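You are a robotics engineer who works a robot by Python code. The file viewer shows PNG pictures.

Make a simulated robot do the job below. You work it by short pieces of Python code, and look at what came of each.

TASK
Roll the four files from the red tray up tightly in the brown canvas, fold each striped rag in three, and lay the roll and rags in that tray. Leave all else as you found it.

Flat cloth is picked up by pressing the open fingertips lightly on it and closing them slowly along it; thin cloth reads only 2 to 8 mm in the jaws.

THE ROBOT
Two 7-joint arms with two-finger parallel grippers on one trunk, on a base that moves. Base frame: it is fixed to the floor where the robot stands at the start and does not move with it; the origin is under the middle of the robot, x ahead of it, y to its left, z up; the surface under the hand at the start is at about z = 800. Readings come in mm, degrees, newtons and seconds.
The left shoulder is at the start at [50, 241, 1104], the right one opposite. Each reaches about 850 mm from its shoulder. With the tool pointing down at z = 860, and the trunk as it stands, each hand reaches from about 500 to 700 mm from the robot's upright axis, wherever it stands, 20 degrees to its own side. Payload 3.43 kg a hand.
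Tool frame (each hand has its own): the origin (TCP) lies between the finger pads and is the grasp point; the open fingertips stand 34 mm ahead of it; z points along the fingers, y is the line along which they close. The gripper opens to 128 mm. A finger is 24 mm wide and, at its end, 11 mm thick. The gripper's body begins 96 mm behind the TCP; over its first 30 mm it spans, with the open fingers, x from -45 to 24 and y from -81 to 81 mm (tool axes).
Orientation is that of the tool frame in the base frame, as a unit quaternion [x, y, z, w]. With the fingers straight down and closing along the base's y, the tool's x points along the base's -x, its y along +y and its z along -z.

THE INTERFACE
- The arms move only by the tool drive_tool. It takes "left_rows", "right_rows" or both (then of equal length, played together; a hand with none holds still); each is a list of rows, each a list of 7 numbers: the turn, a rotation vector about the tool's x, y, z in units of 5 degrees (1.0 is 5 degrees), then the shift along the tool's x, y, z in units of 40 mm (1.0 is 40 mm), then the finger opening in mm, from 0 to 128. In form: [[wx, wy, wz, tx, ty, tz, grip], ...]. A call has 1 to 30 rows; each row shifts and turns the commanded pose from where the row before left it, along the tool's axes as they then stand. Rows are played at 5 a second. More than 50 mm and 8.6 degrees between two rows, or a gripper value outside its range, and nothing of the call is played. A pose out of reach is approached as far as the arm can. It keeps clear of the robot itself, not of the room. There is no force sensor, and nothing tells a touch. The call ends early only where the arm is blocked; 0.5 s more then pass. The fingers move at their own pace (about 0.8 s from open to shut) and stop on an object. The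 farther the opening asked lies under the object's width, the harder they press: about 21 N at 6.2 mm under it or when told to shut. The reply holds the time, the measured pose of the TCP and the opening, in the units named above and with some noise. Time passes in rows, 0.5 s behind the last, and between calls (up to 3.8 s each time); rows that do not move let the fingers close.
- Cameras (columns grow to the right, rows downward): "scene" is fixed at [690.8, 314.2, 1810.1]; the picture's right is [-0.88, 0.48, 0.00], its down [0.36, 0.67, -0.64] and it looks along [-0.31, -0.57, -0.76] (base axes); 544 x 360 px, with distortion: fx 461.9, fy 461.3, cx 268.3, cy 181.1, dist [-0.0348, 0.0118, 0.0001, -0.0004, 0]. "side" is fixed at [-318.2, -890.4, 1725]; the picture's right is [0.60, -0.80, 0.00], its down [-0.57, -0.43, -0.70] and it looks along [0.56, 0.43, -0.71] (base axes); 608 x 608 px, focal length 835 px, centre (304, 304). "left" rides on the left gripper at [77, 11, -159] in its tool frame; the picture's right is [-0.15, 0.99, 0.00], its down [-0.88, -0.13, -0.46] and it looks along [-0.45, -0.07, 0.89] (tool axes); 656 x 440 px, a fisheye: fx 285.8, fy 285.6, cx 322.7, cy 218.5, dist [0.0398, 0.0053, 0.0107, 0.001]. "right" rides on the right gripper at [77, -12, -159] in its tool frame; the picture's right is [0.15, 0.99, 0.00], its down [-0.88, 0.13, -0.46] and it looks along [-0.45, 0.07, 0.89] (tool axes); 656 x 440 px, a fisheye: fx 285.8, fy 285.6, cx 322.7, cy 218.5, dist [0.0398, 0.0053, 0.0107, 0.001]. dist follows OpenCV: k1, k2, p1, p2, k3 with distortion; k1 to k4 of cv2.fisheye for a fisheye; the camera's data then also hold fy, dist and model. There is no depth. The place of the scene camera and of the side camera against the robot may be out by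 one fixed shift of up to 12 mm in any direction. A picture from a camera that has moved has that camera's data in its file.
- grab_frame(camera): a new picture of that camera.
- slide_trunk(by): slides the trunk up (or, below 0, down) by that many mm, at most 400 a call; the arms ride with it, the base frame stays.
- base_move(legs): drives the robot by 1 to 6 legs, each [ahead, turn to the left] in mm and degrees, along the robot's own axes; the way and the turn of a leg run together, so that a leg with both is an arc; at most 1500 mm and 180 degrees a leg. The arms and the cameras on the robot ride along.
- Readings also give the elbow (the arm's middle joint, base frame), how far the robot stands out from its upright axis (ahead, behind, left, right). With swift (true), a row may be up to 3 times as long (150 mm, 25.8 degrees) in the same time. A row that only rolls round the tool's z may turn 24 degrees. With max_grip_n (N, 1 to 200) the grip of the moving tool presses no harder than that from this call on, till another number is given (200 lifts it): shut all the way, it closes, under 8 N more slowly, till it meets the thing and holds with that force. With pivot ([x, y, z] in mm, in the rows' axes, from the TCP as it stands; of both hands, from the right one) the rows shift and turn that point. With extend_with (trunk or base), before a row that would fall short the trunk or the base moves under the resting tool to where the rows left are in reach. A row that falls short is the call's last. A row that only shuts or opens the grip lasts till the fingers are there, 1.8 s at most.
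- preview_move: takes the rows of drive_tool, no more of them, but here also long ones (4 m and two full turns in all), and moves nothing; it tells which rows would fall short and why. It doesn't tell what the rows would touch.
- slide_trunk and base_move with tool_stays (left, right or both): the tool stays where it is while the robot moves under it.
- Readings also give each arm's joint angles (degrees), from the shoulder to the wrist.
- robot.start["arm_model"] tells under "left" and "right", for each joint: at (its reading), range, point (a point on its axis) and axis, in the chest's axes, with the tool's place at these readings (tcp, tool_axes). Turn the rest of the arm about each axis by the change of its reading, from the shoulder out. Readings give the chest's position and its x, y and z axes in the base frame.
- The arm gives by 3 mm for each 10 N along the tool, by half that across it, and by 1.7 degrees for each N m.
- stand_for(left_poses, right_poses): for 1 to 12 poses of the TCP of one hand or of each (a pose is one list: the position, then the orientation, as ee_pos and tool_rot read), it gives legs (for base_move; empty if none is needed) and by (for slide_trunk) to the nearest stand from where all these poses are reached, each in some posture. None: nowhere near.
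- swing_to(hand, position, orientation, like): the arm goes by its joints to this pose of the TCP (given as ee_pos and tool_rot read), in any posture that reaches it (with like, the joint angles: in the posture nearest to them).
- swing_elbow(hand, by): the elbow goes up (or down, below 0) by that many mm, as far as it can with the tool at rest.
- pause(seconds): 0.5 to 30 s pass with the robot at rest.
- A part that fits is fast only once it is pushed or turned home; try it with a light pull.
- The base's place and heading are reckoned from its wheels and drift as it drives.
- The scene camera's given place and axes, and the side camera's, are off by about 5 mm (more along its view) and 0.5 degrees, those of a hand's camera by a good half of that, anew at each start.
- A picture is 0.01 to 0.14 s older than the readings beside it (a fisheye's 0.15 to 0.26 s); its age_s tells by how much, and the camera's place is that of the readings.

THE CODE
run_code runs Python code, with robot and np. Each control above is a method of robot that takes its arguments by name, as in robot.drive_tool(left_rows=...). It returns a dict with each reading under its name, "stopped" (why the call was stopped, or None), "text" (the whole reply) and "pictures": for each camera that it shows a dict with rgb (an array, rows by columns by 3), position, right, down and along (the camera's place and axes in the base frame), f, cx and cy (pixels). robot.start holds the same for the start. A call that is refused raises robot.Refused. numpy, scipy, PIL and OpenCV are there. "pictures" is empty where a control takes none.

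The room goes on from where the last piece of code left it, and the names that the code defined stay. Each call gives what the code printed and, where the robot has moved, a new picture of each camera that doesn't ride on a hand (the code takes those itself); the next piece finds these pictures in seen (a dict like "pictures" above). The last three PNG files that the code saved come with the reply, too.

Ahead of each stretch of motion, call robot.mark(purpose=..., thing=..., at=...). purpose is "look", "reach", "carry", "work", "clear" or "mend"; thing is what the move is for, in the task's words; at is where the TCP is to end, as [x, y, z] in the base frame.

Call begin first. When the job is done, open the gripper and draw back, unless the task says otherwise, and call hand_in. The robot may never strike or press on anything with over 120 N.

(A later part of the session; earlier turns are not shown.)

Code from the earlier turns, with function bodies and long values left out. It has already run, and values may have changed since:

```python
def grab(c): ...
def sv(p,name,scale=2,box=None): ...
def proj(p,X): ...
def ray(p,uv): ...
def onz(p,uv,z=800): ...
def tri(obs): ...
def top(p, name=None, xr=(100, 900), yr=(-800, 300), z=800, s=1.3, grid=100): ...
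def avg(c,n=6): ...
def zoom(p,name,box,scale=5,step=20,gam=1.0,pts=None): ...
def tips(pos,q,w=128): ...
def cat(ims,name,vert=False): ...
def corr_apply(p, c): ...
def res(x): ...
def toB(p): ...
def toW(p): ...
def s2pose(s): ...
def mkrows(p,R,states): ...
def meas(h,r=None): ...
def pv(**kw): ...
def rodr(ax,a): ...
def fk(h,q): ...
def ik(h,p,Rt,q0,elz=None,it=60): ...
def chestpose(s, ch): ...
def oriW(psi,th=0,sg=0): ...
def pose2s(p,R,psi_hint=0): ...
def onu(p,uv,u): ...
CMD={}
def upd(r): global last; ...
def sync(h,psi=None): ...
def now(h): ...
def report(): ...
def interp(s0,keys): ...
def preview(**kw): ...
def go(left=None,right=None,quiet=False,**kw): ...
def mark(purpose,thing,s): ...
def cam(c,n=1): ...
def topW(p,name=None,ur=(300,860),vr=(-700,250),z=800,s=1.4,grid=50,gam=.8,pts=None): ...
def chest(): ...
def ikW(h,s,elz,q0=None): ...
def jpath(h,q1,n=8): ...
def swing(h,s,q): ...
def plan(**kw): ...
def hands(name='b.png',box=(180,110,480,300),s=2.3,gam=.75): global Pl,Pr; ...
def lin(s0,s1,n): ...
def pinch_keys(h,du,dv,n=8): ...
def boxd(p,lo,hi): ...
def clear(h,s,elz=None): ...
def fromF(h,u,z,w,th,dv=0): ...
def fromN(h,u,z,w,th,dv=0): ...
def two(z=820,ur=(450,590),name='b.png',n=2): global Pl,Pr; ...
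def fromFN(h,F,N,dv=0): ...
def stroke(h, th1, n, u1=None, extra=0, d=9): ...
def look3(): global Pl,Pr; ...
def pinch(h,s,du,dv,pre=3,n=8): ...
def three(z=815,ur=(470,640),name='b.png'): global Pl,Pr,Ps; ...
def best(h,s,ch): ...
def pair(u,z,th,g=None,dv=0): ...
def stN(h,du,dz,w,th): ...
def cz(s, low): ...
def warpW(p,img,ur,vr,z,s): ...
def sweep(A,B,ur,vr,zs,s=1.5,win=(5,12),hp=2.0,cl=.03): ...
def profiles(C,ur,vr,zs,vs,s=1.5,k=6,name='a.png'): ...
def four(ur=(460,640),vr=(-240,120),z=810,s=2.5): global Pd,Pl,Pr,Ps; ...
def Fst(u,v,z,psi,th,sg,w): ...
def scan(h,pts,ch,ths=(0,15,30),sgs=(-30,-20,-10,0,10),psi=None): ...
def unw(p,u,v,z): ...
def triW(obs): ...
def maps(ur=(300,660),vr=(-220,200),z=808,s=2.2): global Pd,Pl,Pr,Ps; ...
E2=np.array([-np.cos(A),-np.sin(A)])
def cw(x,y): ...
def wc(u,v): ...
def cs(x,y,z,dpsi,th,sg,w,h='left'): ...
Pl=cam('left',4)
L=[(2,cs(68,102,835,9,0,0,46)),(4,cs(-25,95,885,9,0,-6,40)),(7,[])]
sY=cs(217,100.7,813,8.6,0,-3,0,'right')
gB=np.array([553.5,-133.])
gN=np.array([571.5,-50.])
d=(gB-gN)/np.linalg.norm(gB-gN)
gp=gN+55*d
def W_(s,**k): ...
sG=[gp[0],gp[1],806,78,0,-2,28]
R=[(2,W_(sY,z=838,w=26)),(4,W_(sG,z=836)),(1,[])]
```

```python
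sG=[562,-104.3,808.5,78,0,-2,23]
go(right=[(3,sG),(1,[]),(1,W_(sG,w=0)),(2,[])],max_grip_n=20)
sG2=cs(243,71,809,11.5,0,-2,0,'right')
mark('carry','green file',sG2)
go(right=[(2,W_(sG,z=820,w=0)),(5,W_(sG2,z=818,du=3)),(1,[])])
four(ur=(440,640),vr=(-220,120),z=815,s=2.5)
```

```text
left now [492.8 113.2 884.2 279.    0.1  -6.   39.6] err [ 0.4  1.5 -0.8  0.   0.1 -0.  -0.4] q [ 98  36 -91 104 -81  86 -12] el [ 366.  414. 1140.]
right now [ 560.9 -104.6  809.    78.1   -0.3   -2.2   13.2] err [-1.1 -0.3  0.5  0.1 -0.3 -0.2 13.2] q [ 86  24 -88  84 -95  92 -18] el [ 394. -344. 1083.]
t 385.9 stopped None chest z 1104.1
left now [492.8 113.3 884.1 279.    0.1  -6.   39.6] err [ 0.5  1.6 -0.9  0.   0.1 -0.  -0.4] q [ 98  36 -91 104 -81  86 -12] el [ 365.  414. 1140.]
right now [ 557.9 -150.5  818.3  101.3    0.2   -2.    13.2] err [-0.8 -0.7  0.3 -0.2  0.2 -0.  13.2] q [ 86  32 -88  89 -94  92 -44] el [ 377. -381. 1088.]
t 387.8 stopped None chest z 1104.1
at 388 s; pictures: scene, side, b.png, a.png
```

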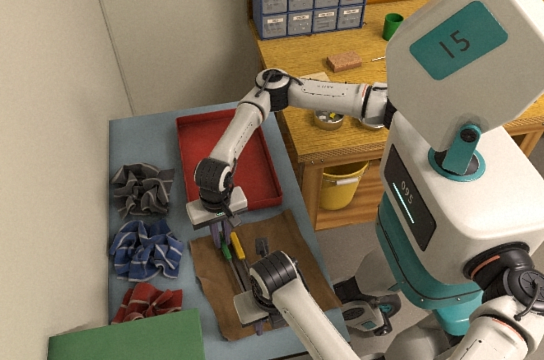

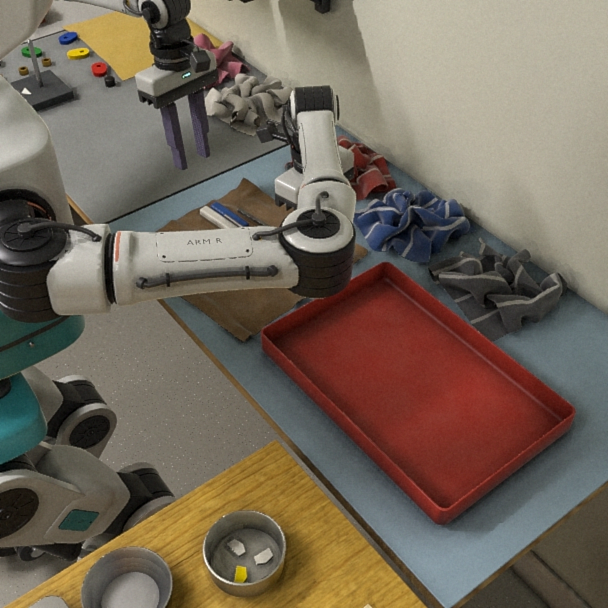

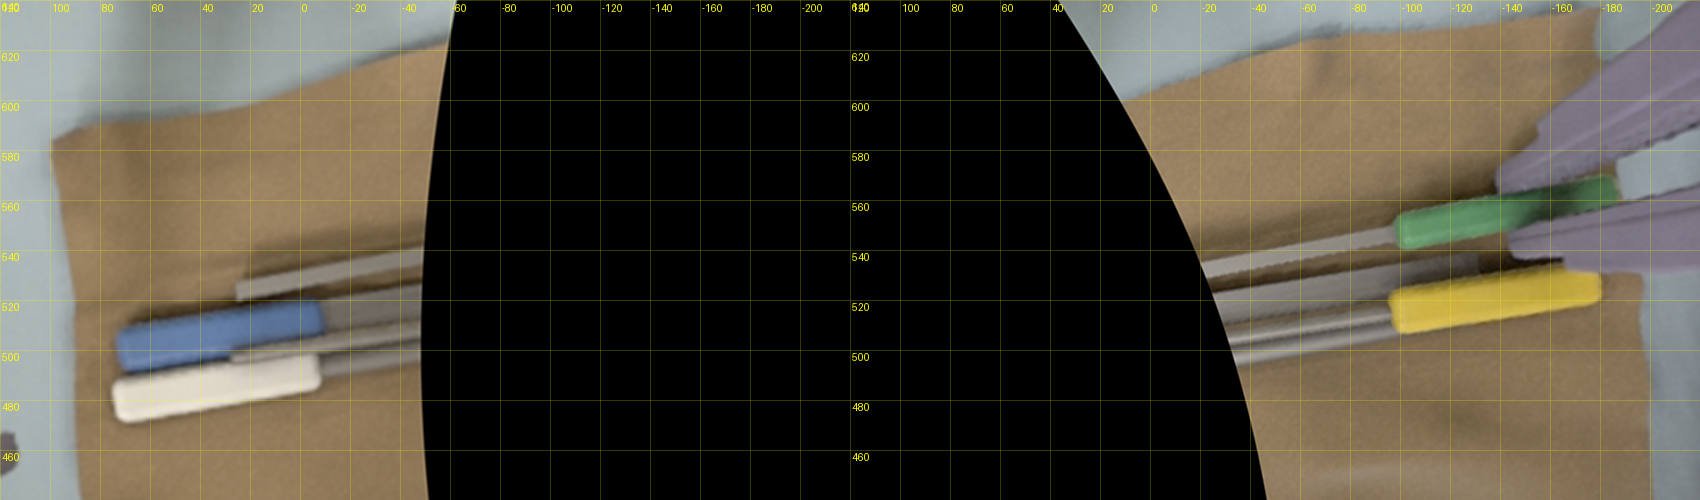

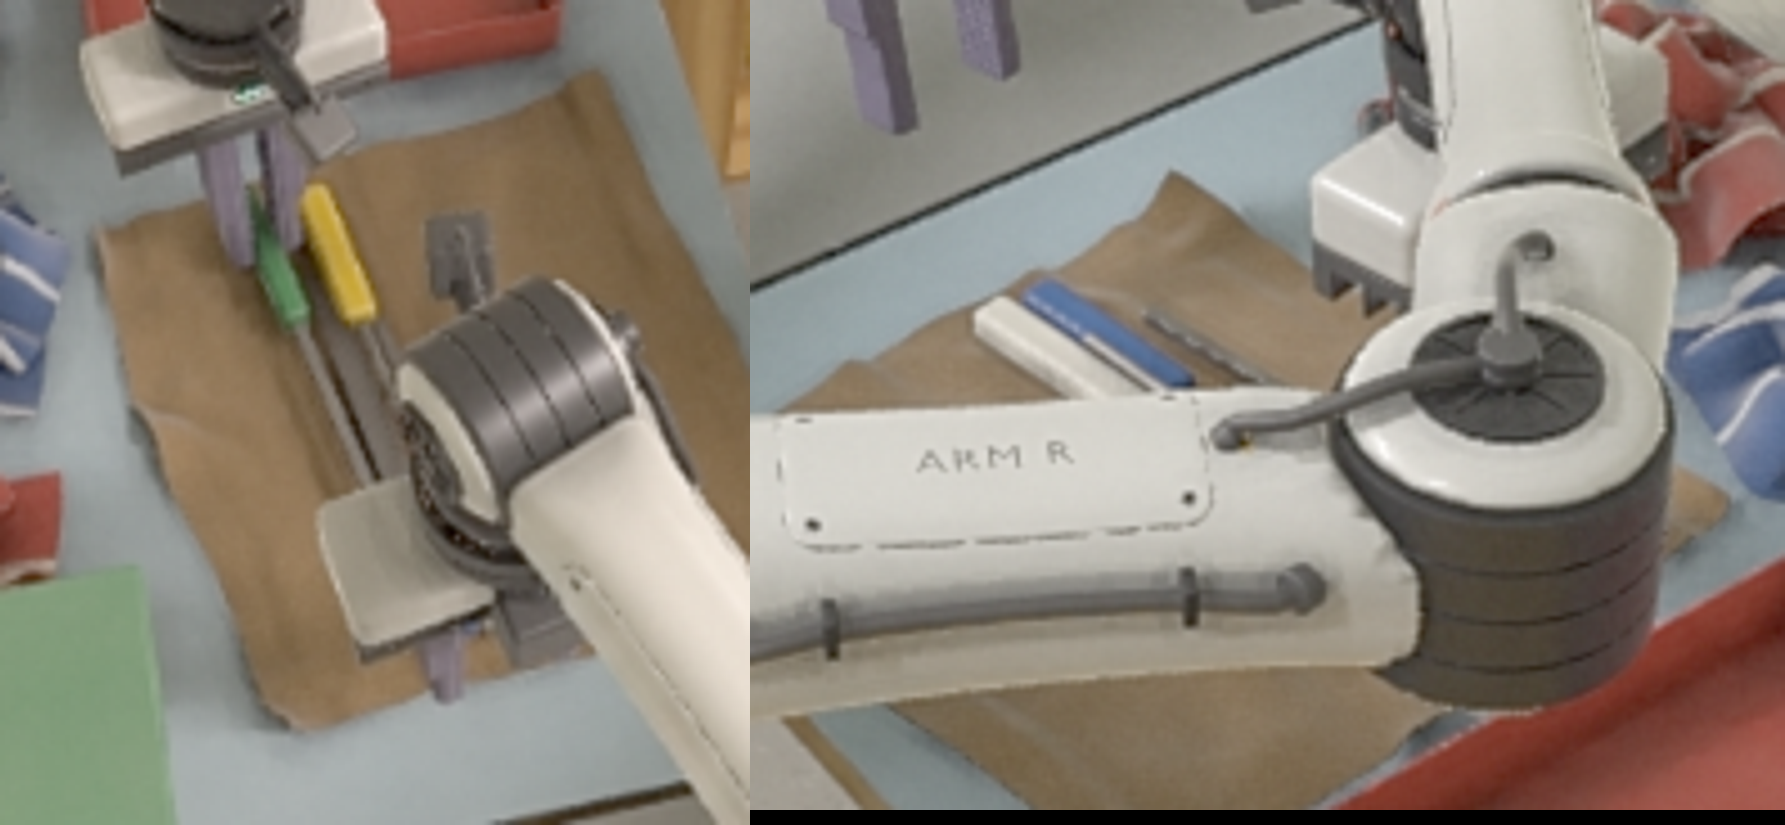

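```python
sG2=list(CMD['right']); sG2=W_(sG2,du=-4.5,z=809)
go(right=[(3,sG2),(1,[]),(1,W_(sG2,w=19,du=.5)),(1,[])],quiet=True)
for x in (45,240): print(x,cw(x,0),cw(x,20))
sL=cs(62,22,850,9,12,3,36); sR=cs(232,10,850,9,0,-3,36,'right')
print(sL,sR,clear('left',sL),clear('left',W_(sL,z=801,du=10)))
L=[(3,[]),(6,sL),(1,[])]; R=[(3,W_(sG2,z=838,w=20)),(6,sR),(1,[])]
preview(left=L,right=R)
```

```text
45 [596.651  56.494] [576.871  53.538]
240 [ 625.474 -136.364] [ 605.694 -139.32 ]
[np.float64(577.4058344960737), np.float64(36.429209426709726), 850, 279, 12, 3, 36] [np.float64(614.4016247484504), np.float64(-129.9297744112608), 850, 99, 0, -3, 36] {'shelf': 92, 'wall': 210, 'lowz': 959, 'err': 0.0, 'margin': (31, 6), 'q': [97, 13, -98, 86, -95, 84, -8]} {'shelf': 88, 'wall': 200, 'lowz': 910, 'err': 0.0, 'margin': (33, 2), 'q': [98, 11, -108, 83, -93, 74, -8]}
10 rows: ['every row is in reach']
at 389 s; pictures: scene, side
```

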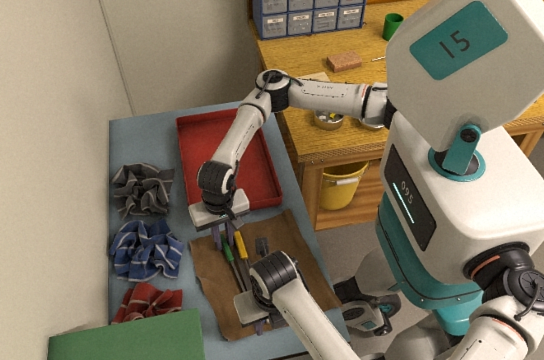

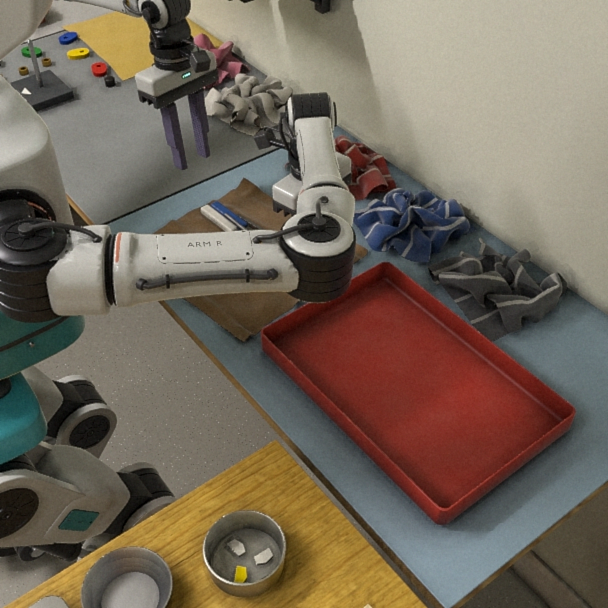

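```python
sL=cs(48,23,828,9,0,-2,36); sR=cs(238,12,828,9,0,4,36,'right')
print(sL,sR,clear('left',sL),clear('left',W_(sL,z=801)),clear('left',W_(sL,z=845)))
mark('reach','brown canvas, far hem',W_(sL,z=801))
L=[(3,[]),(6,sL),(1,[])]; R=[(3,W_(CMD['right'],z=838,w=20)),(3,W_(sR,z=840,du=-15,w=30)),(3,sR),(1,[])]
preview(left=L,right=R)
go(left=L,right=R,max_grip_n=200)
four(ur=(440,660),vr=(-220,120),z=803,s=2.5)
```

```text
[np.float64(574.3474868768972), np.float64(50.127622102646946), 828, 279, 0, -2, 36] [np.float64(613.3104494885043), np.float64(-136.15948841369152), 828, 99, 0, 4, 36] {'shelf': 44, 'wall': 184, 'lowz': 956, 'err': 0.0, 'margin': (35, 6), 'q': [98, 14, -103, 76, -79, 80, -21]} {'shelf': 46, 'wall': 184, 'lowz': 929, 'err': 0.0, 'margin': (36, 2), 'q': [98, 13, -109, 75, -77, 74, -22]} {'shelf': 44, 'wall': 184, 'lowz': 973, 'err': 0.0, 'margin': (32, 6), 'q': [97, 15, -99, 76, -80, 83, -21]}
10 rows: ['every row is in reach']
left now [574.9  51.3 827.  278.9  -0.1  -2.3  35.6] err [ 0.6  1.2 -1.  -0.1 -0.1 -0.3 -0.4] q [ 92  15 -95  76 -86  84 -21] el [ 409.  312. 1115.]
right now [ 612.  -137.   828.4   98.9    0.2    3.9   36. ] err [-1.3 -0.8  0.4 -0.1  0.2 -0.1  0. ] q [ 86  27 -85  73 -92  89 -53] el [ 388. -357. 1087.]
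t 391.9 stopped None chest z 1104.1
at 392 s; pictures: scene, side, b.png, a.png
```

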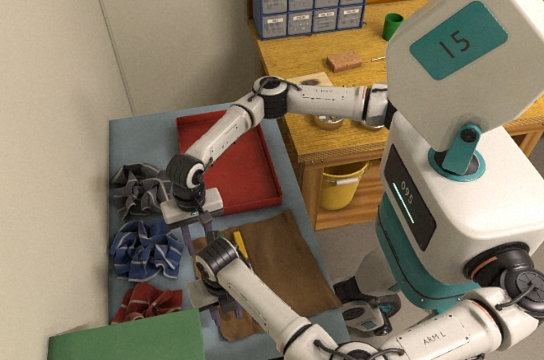

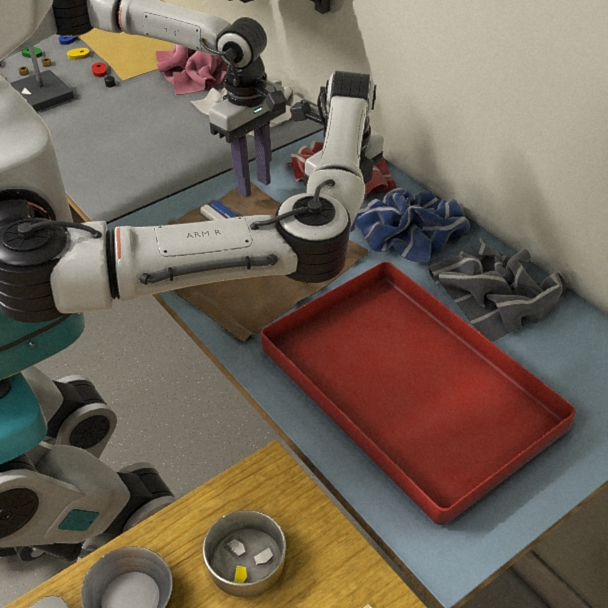

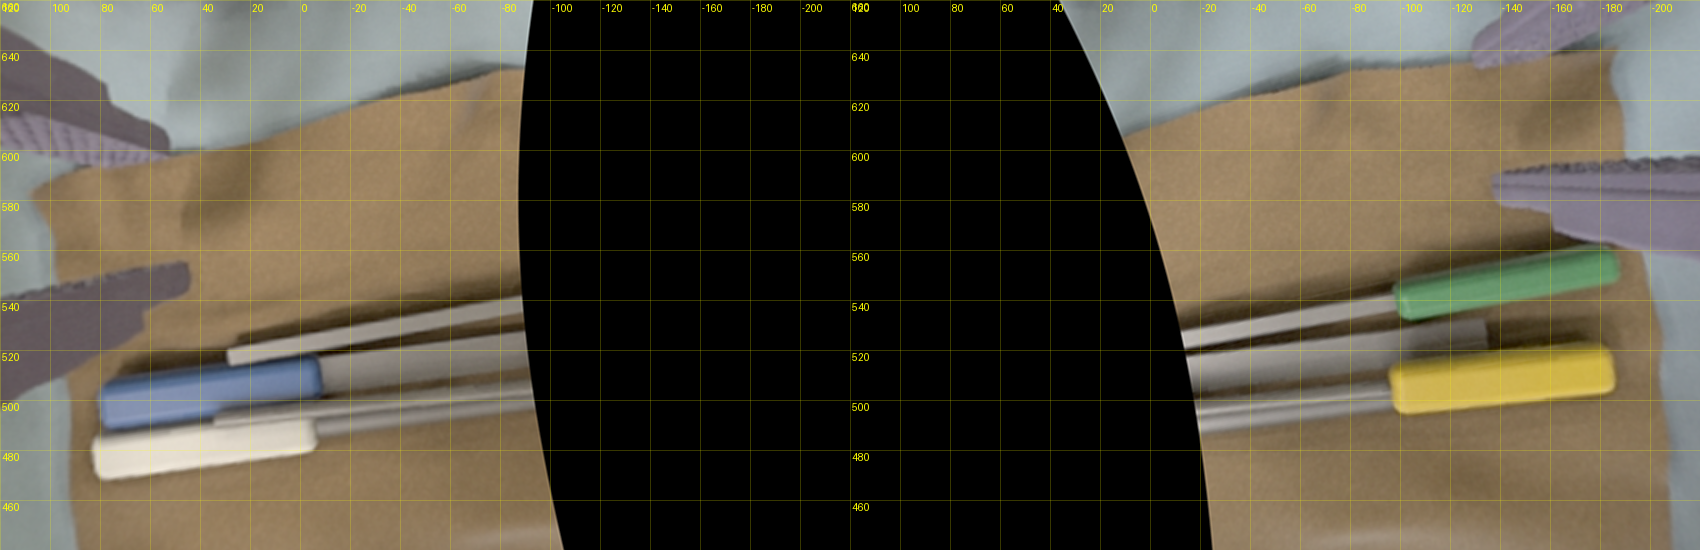

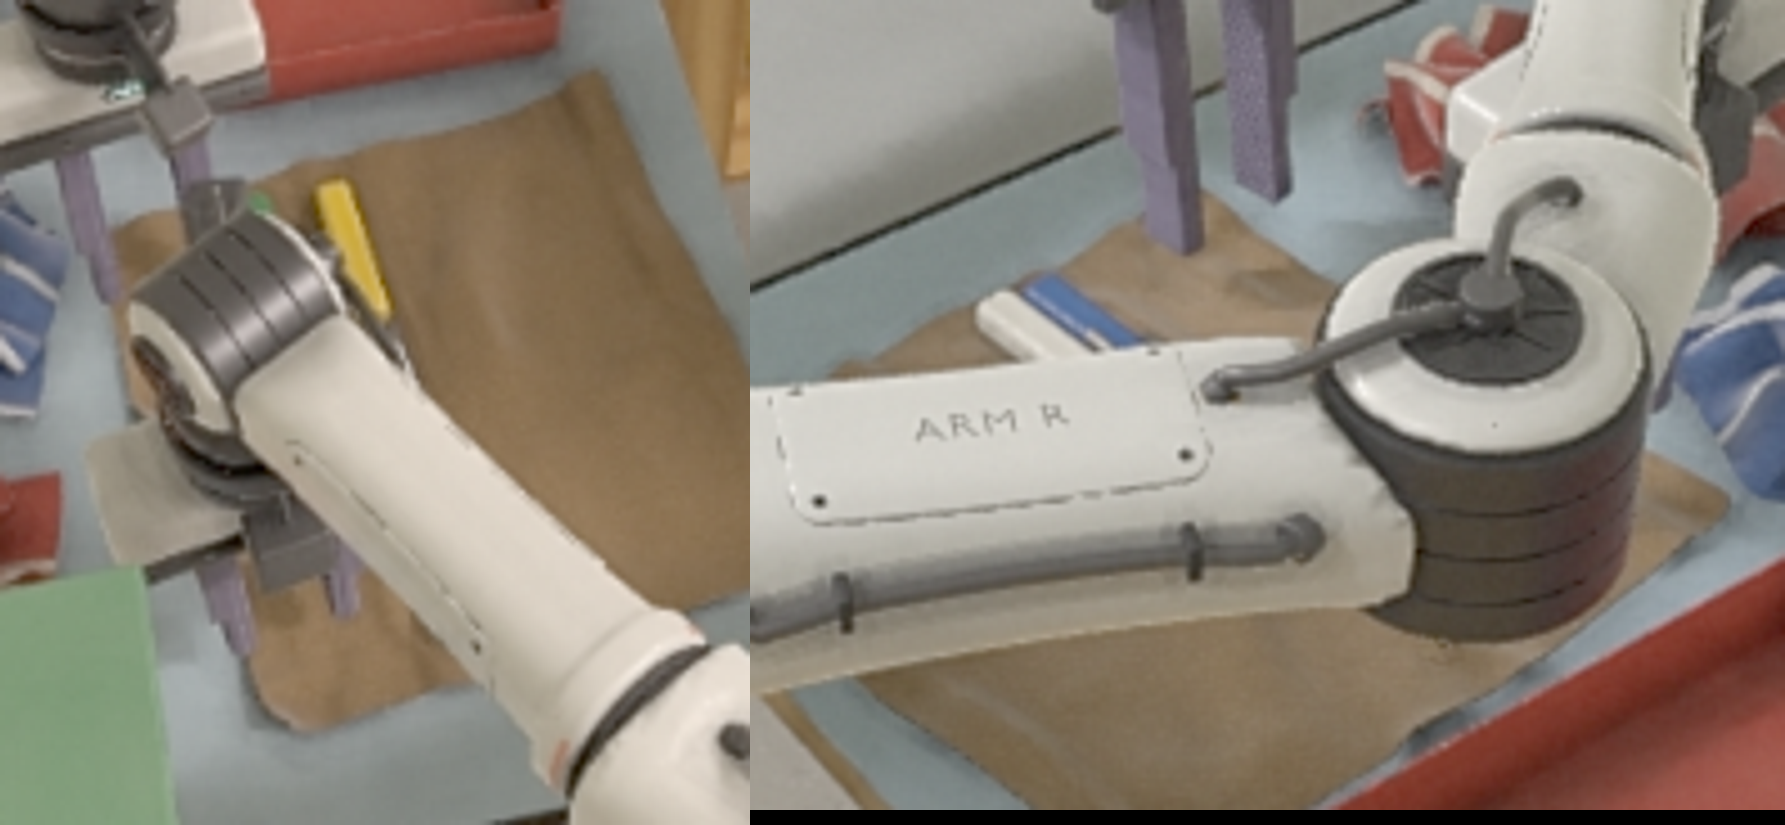

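```python
sQ=cs(247,91.5,806,9,0,3,70,'right')
mark('work','green and yellow files',sQ)
R=[(4,W_(sQ,z=830)),(2,sQ),(1,[])]+lin(sQ,W_(sQ,w=33),5)+[(2,[])]
go(right=R,max_grip_n=4)
four(ur=(440,660),vr=(-220,120),z=811,s=2.5)
```

```text
left now [574.9  51.4 827.2 278.9  -0.1  -2.3  35.6] err [ 0.5  1.2 -0.8 -0.1 -0.1 -0.3 -0.4] q [ 92  15 -95  76 -86  85 -21] el [ 409.  312. 1115.]
right now [ 534.8 -157.4  805.9   98.9   -0.1    3.1   33.2] err [-1.3 -0.6 -0.1 -0.1 -0.1  0.1  0.2] q [ 83  39 -86  96 -94  88 -42] el [ 356. -413. 1075.]
t 397.6 stopped None chest z 1104.1
at 398 s; pictures: scene, side, b.png, a.png
```

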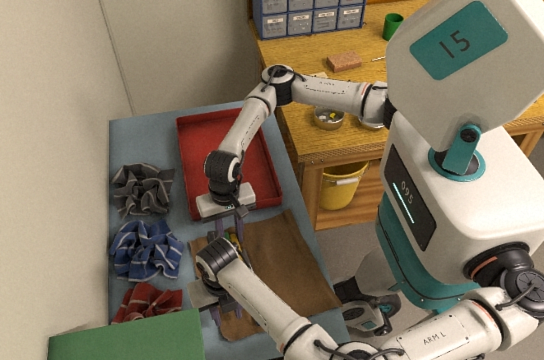

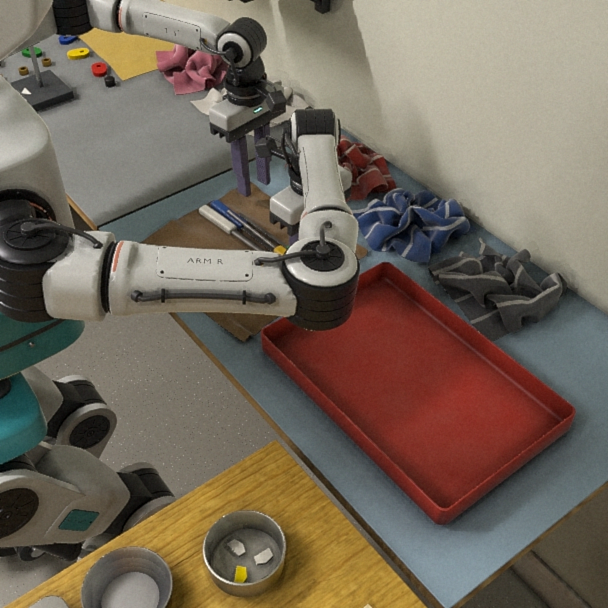

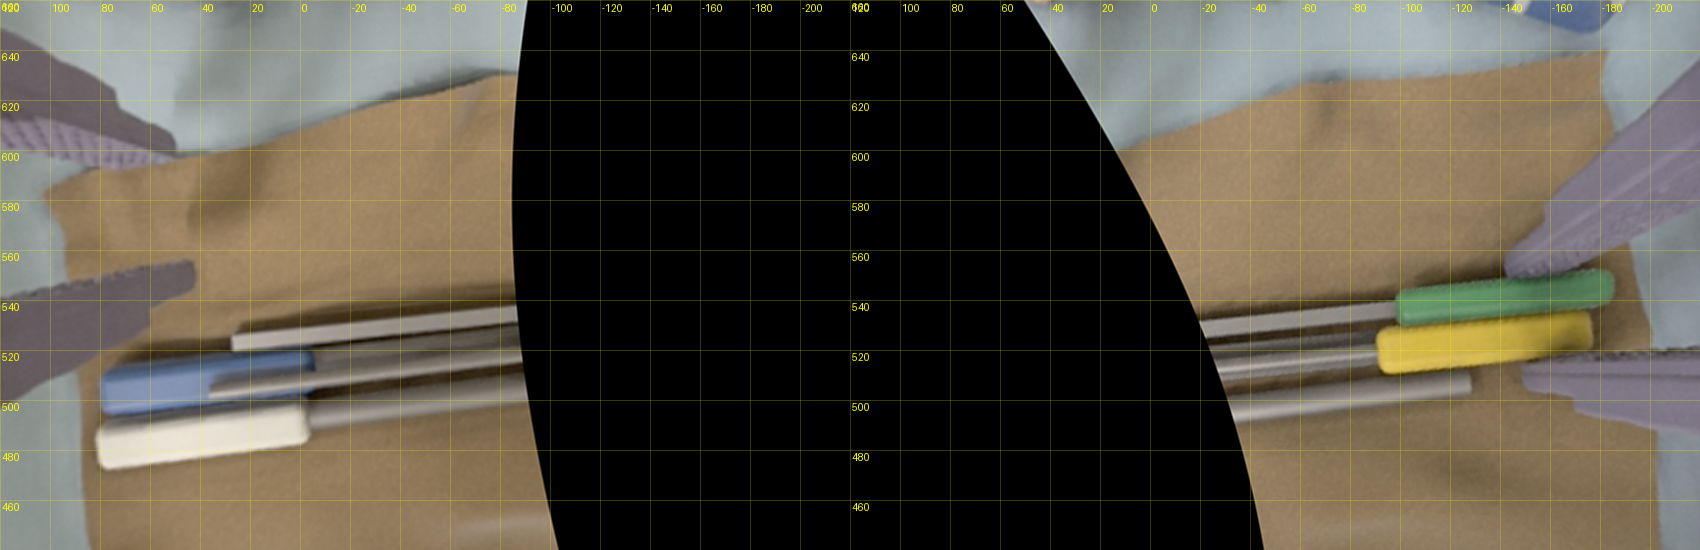

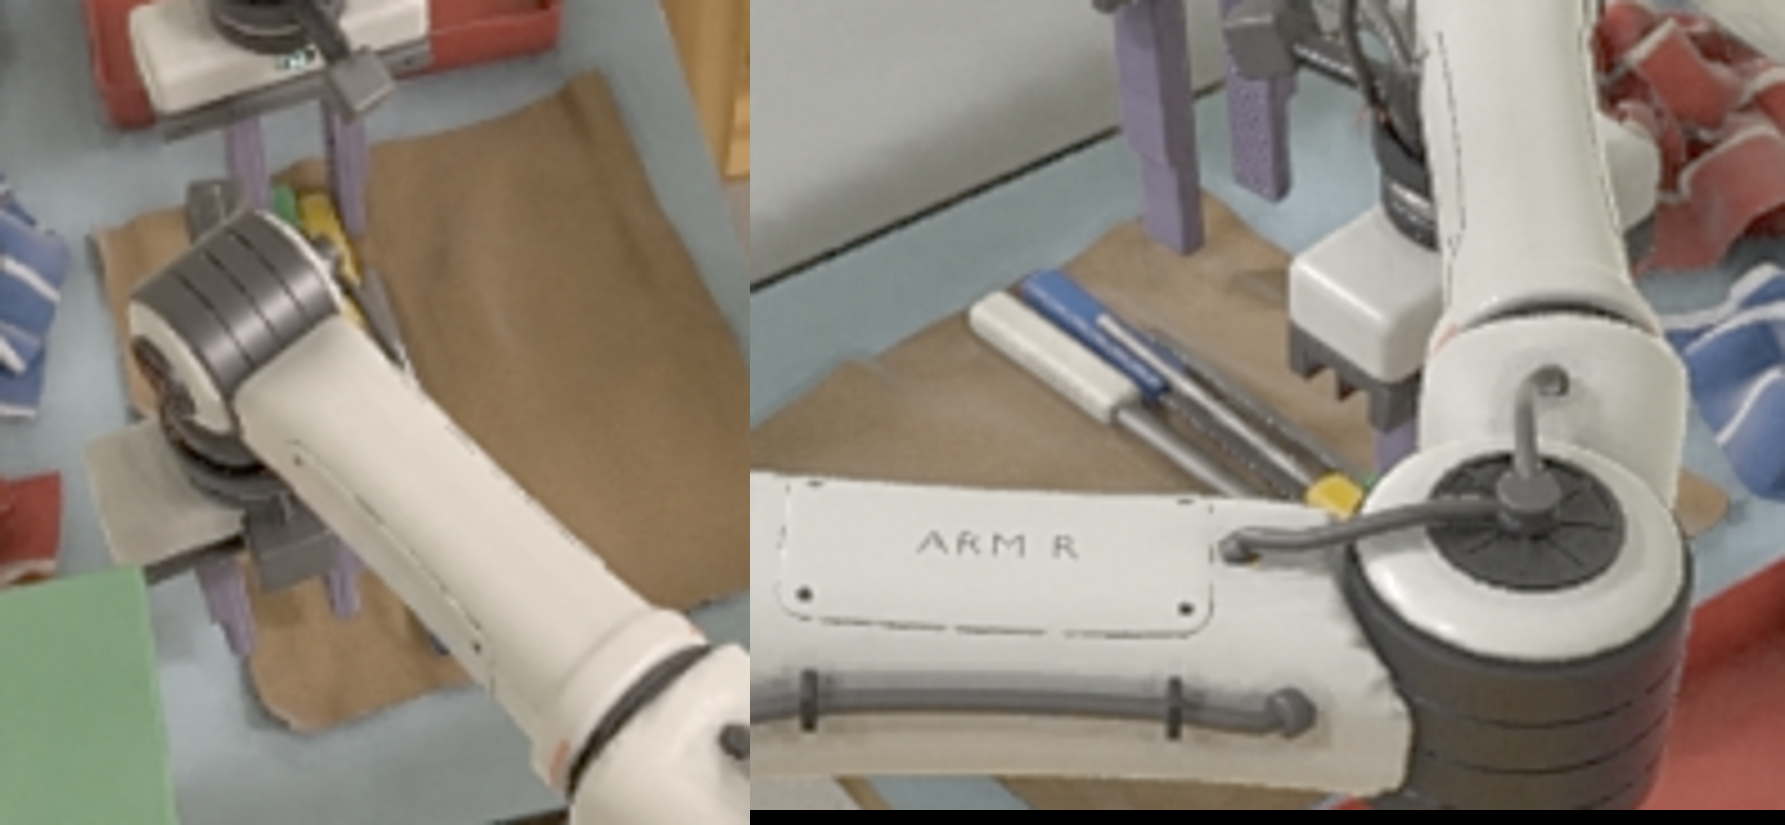

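```python
sL=cs(48,23,801,9,0,-2,36); sR=cs(238,10.5,801,9,0,4,36,'right')
sL[2]=cz(sL,799.7); sR[2]=cz(sR,799.3); print(sL,sR)
mark('reach','brown canvas, far hem',sR)
go(right=[(1,W_(sQ,w=44)),(1,[]),(2,W_(sQ,w=46,z=834)),(3,W_(sR,z=828))],quiet=True)
d=17.5*E2
go(left=pinch('left',sL,d[0],d[1],2,8),right=pinch('right',sR,d[0],d[1],2,8),max_grip_n=200)
four(ur=(440,660),vr=(-220,120),z=808,s=2.5)
```

```text
[np.float64(574.3474868768972), np.float64(50.127622102646946), np.float64(800.2719629506365), 279, 0, -2, 36] [np.float64(614.7939732835472), np.float64(-135.9377742969971), np.float64(800.4432290525216), 99, 0, 4, 36]
left now [557.9  48.7 801.7 278.9   0.4  -2.    3. ] err [ 0.8  1.1  1.4 -0.1  0.4  0.   3. ] q [ 90  16 -96  80 -88  82 -17] el [ 407.  318. 1103.]
right now [ 597.5 -139.   802.4   99.3    0.1    4.3    2.8] err [ 0.  -0.5  2.   0.3  0.1  0.3  2.8] q [ 83  29 -85  78 -94  87 -51] el [ 381. -368. 1072.]
t 403.3 stopped None chest z 1104.1
at 403 s; pictures: scene, side, b.png, a.png
```

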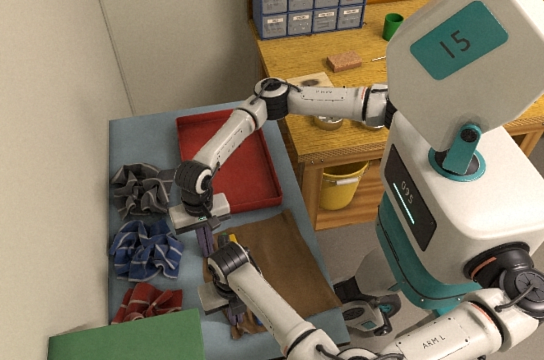

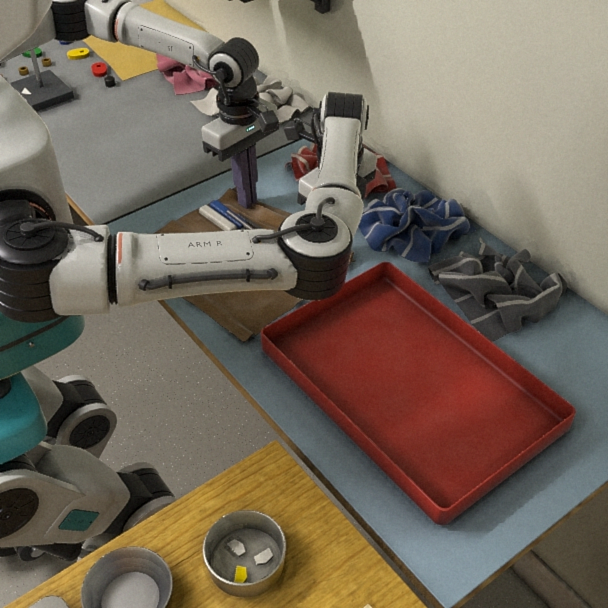

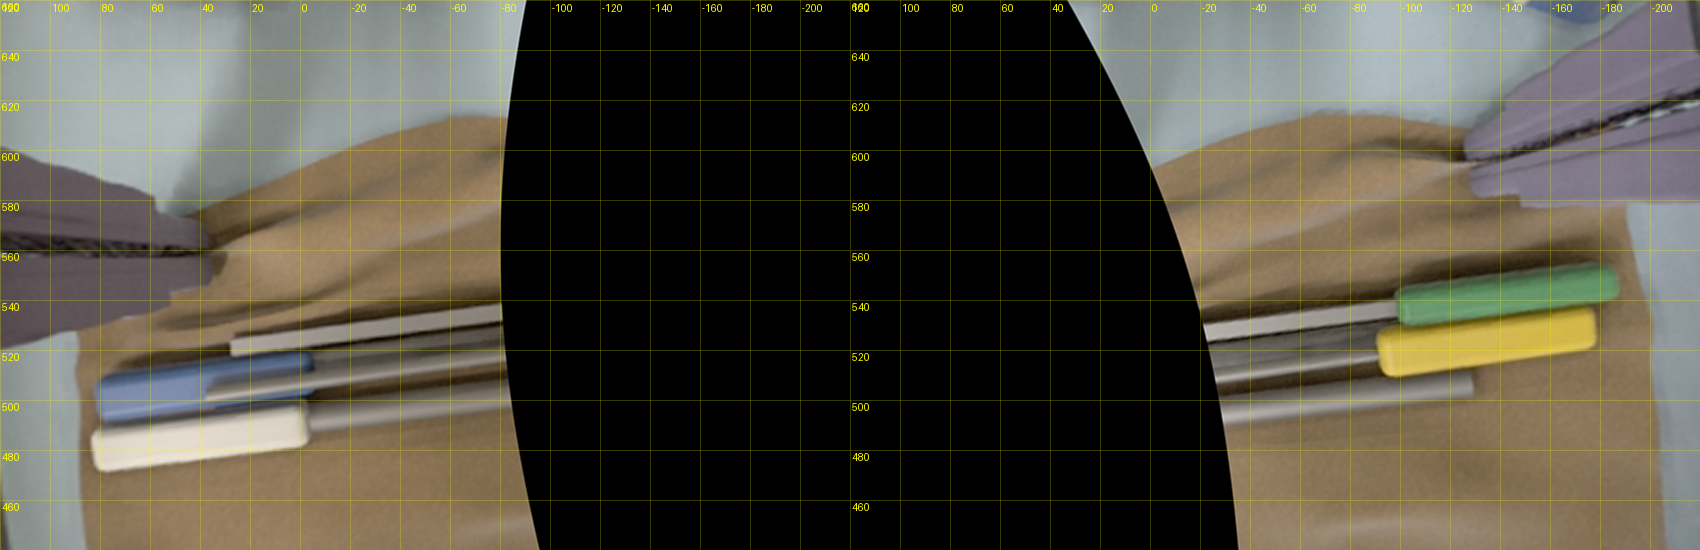

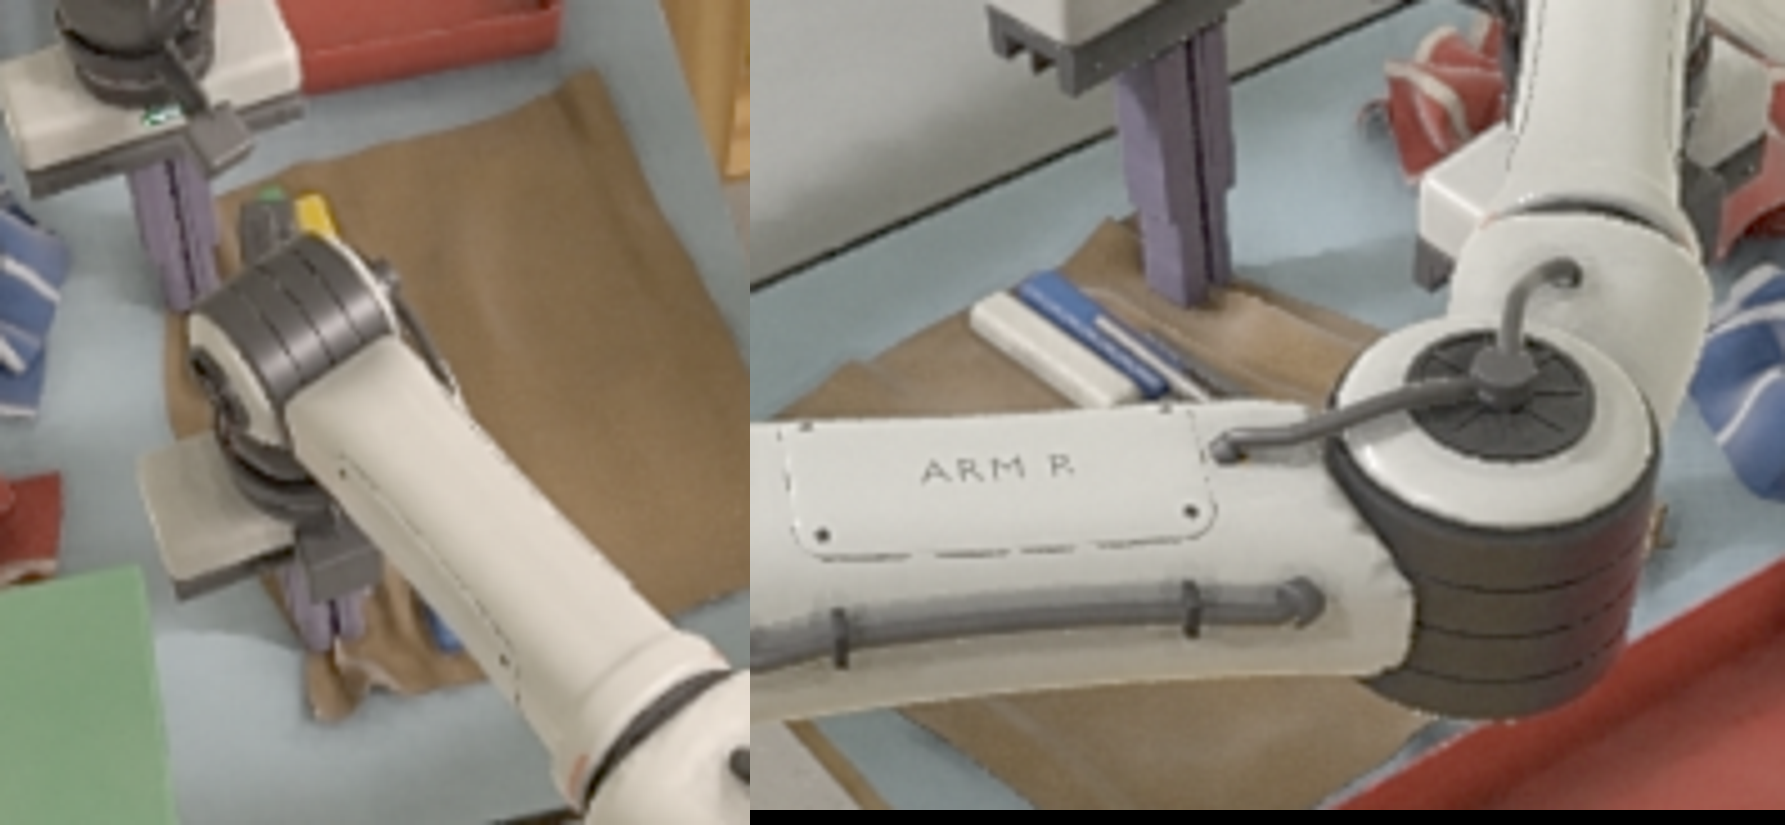

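```python
pl=[(48,45,815,3),(47,57,830,9),(46,75,840,15),(46,92,838,21),(46,104,829,25)]
pr=[(238,33,818,3),(239,48,838,9),(240,70,849,15),(240,92,846,21),(240,107,833,25)]
L=[(2,cs(x,y,z,9,t,-2,0)) for x,y,z,t in pl]+[(1,[])]
R=[(2,cs(x,y,z,9,t,4,0,'right')) for x,y,z,t in pr]+[(1,[])]
preview(left=L,right=R)
mark('work','brown canvas, far flap over the files',L[-2][1])
go(left=L,right=R)
four(ur=(440,660),vr=(-220,120),z=820,s=2.5)
```

```text
11 rows: ['every row is in reach']
left now [494.   40.8 828.3 279.   24.8  -2.2   2.2] err [ 0.   0.7 -0.7  0.  -0.2 -0.2  2.2] q [  97   22 -103  120 -115   80   21] el [ 399.  344. 1135.]
right now [ 518.7 -153.3  833.    99.    24.8    3.9    2.8] err [-0.9 -1.1 -0.   0.  -0.2 -0.1  2.8] q [  84   50  -89  127 -119   80  -21] el [ 317. -458. 1083.]
t 405.9 stopped None chest z 1104.9
at 406 s; pictures: scene, side, b.png, a.png
```

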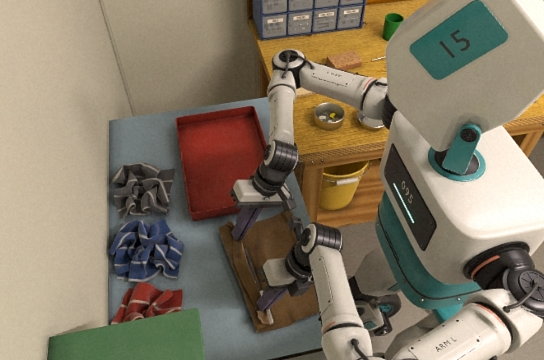

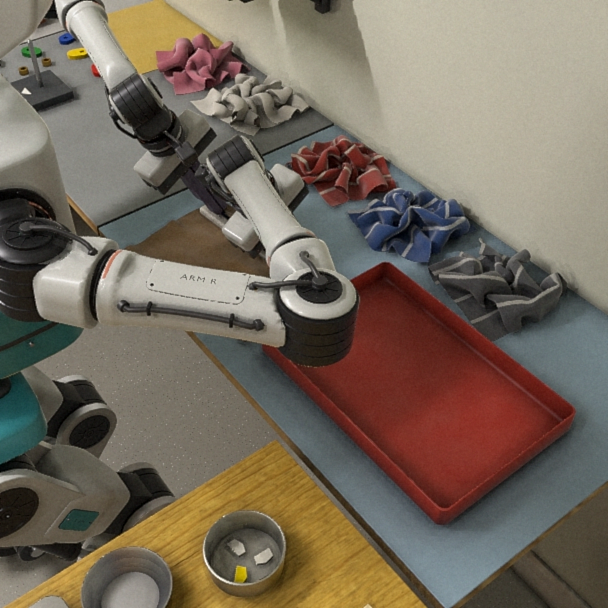

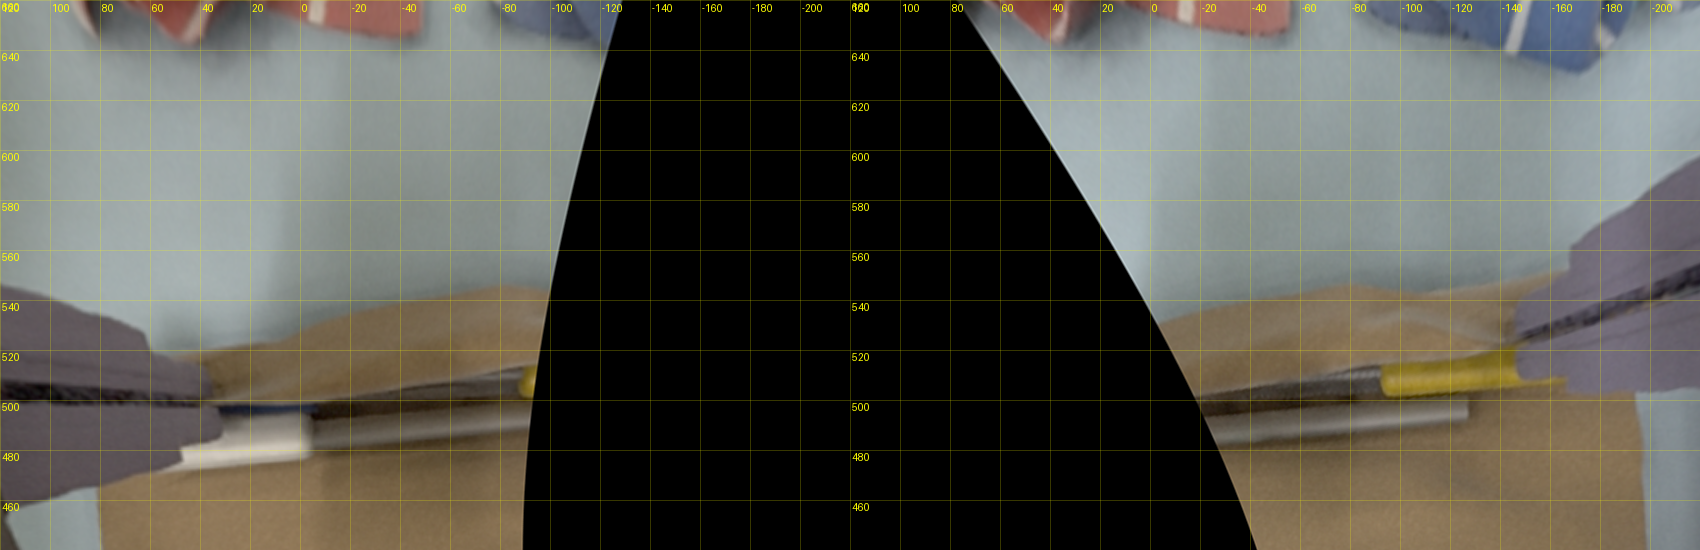

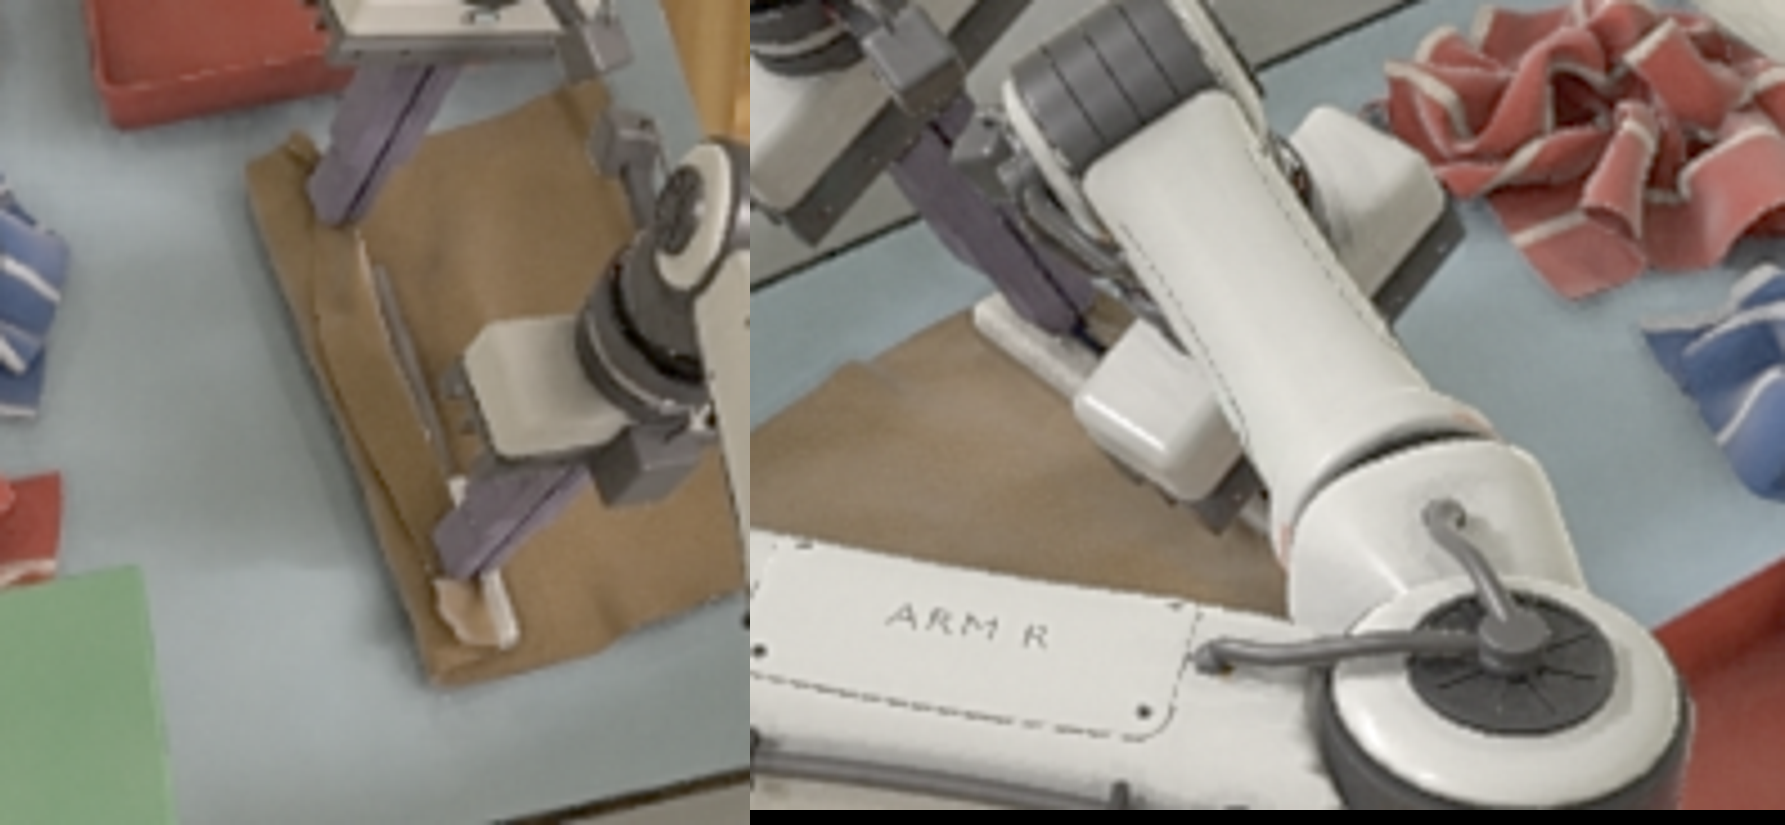

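```python
def cF(x,y,z,dpsi,th,sg,w,h='left'):
    t=np.radians(th); return cs(x,y+w/2*np.cos(t),z-w/2*np.sin(t),dpsi,th,sg,w,h)
L=[(1,cs(46,107,827,9,25,-2,0)),(3,cF(46,106,826,9,10,-2,26)),(2,[])]
R=[(1,cs(240,110,830,9,25,4,0,'right')),(3,cF(240,109,829,9,10,4,26,'right')),(2,[])]
go(left=L,right=R)
four(ur=(440,660),vr=(-220,120),z=820,s=2.5)
```

```text
left now [478.7  39.1 823.4 278.9  10.2  -2.   26.4] err [-0.6  1.1 -0.4 -0.1  0.2 -0.   0.4] q [ 95  22 -98 110 -98  80   8] el [ 400.  344. 1129.]
right now [ 503.5 -155.5  826.8   98.9   10.2    4.1   25.6] err [-1.5 -1.1  0.1 -0.1  0.2  0.1 -0.4] q [  85   47  -87  116 -101   84  -30] el [ 328. -447. 1087.]
t 407.2 stopped None chest z 1104.9
at 407 s; pictures: scene, side, b.png, a.png
```

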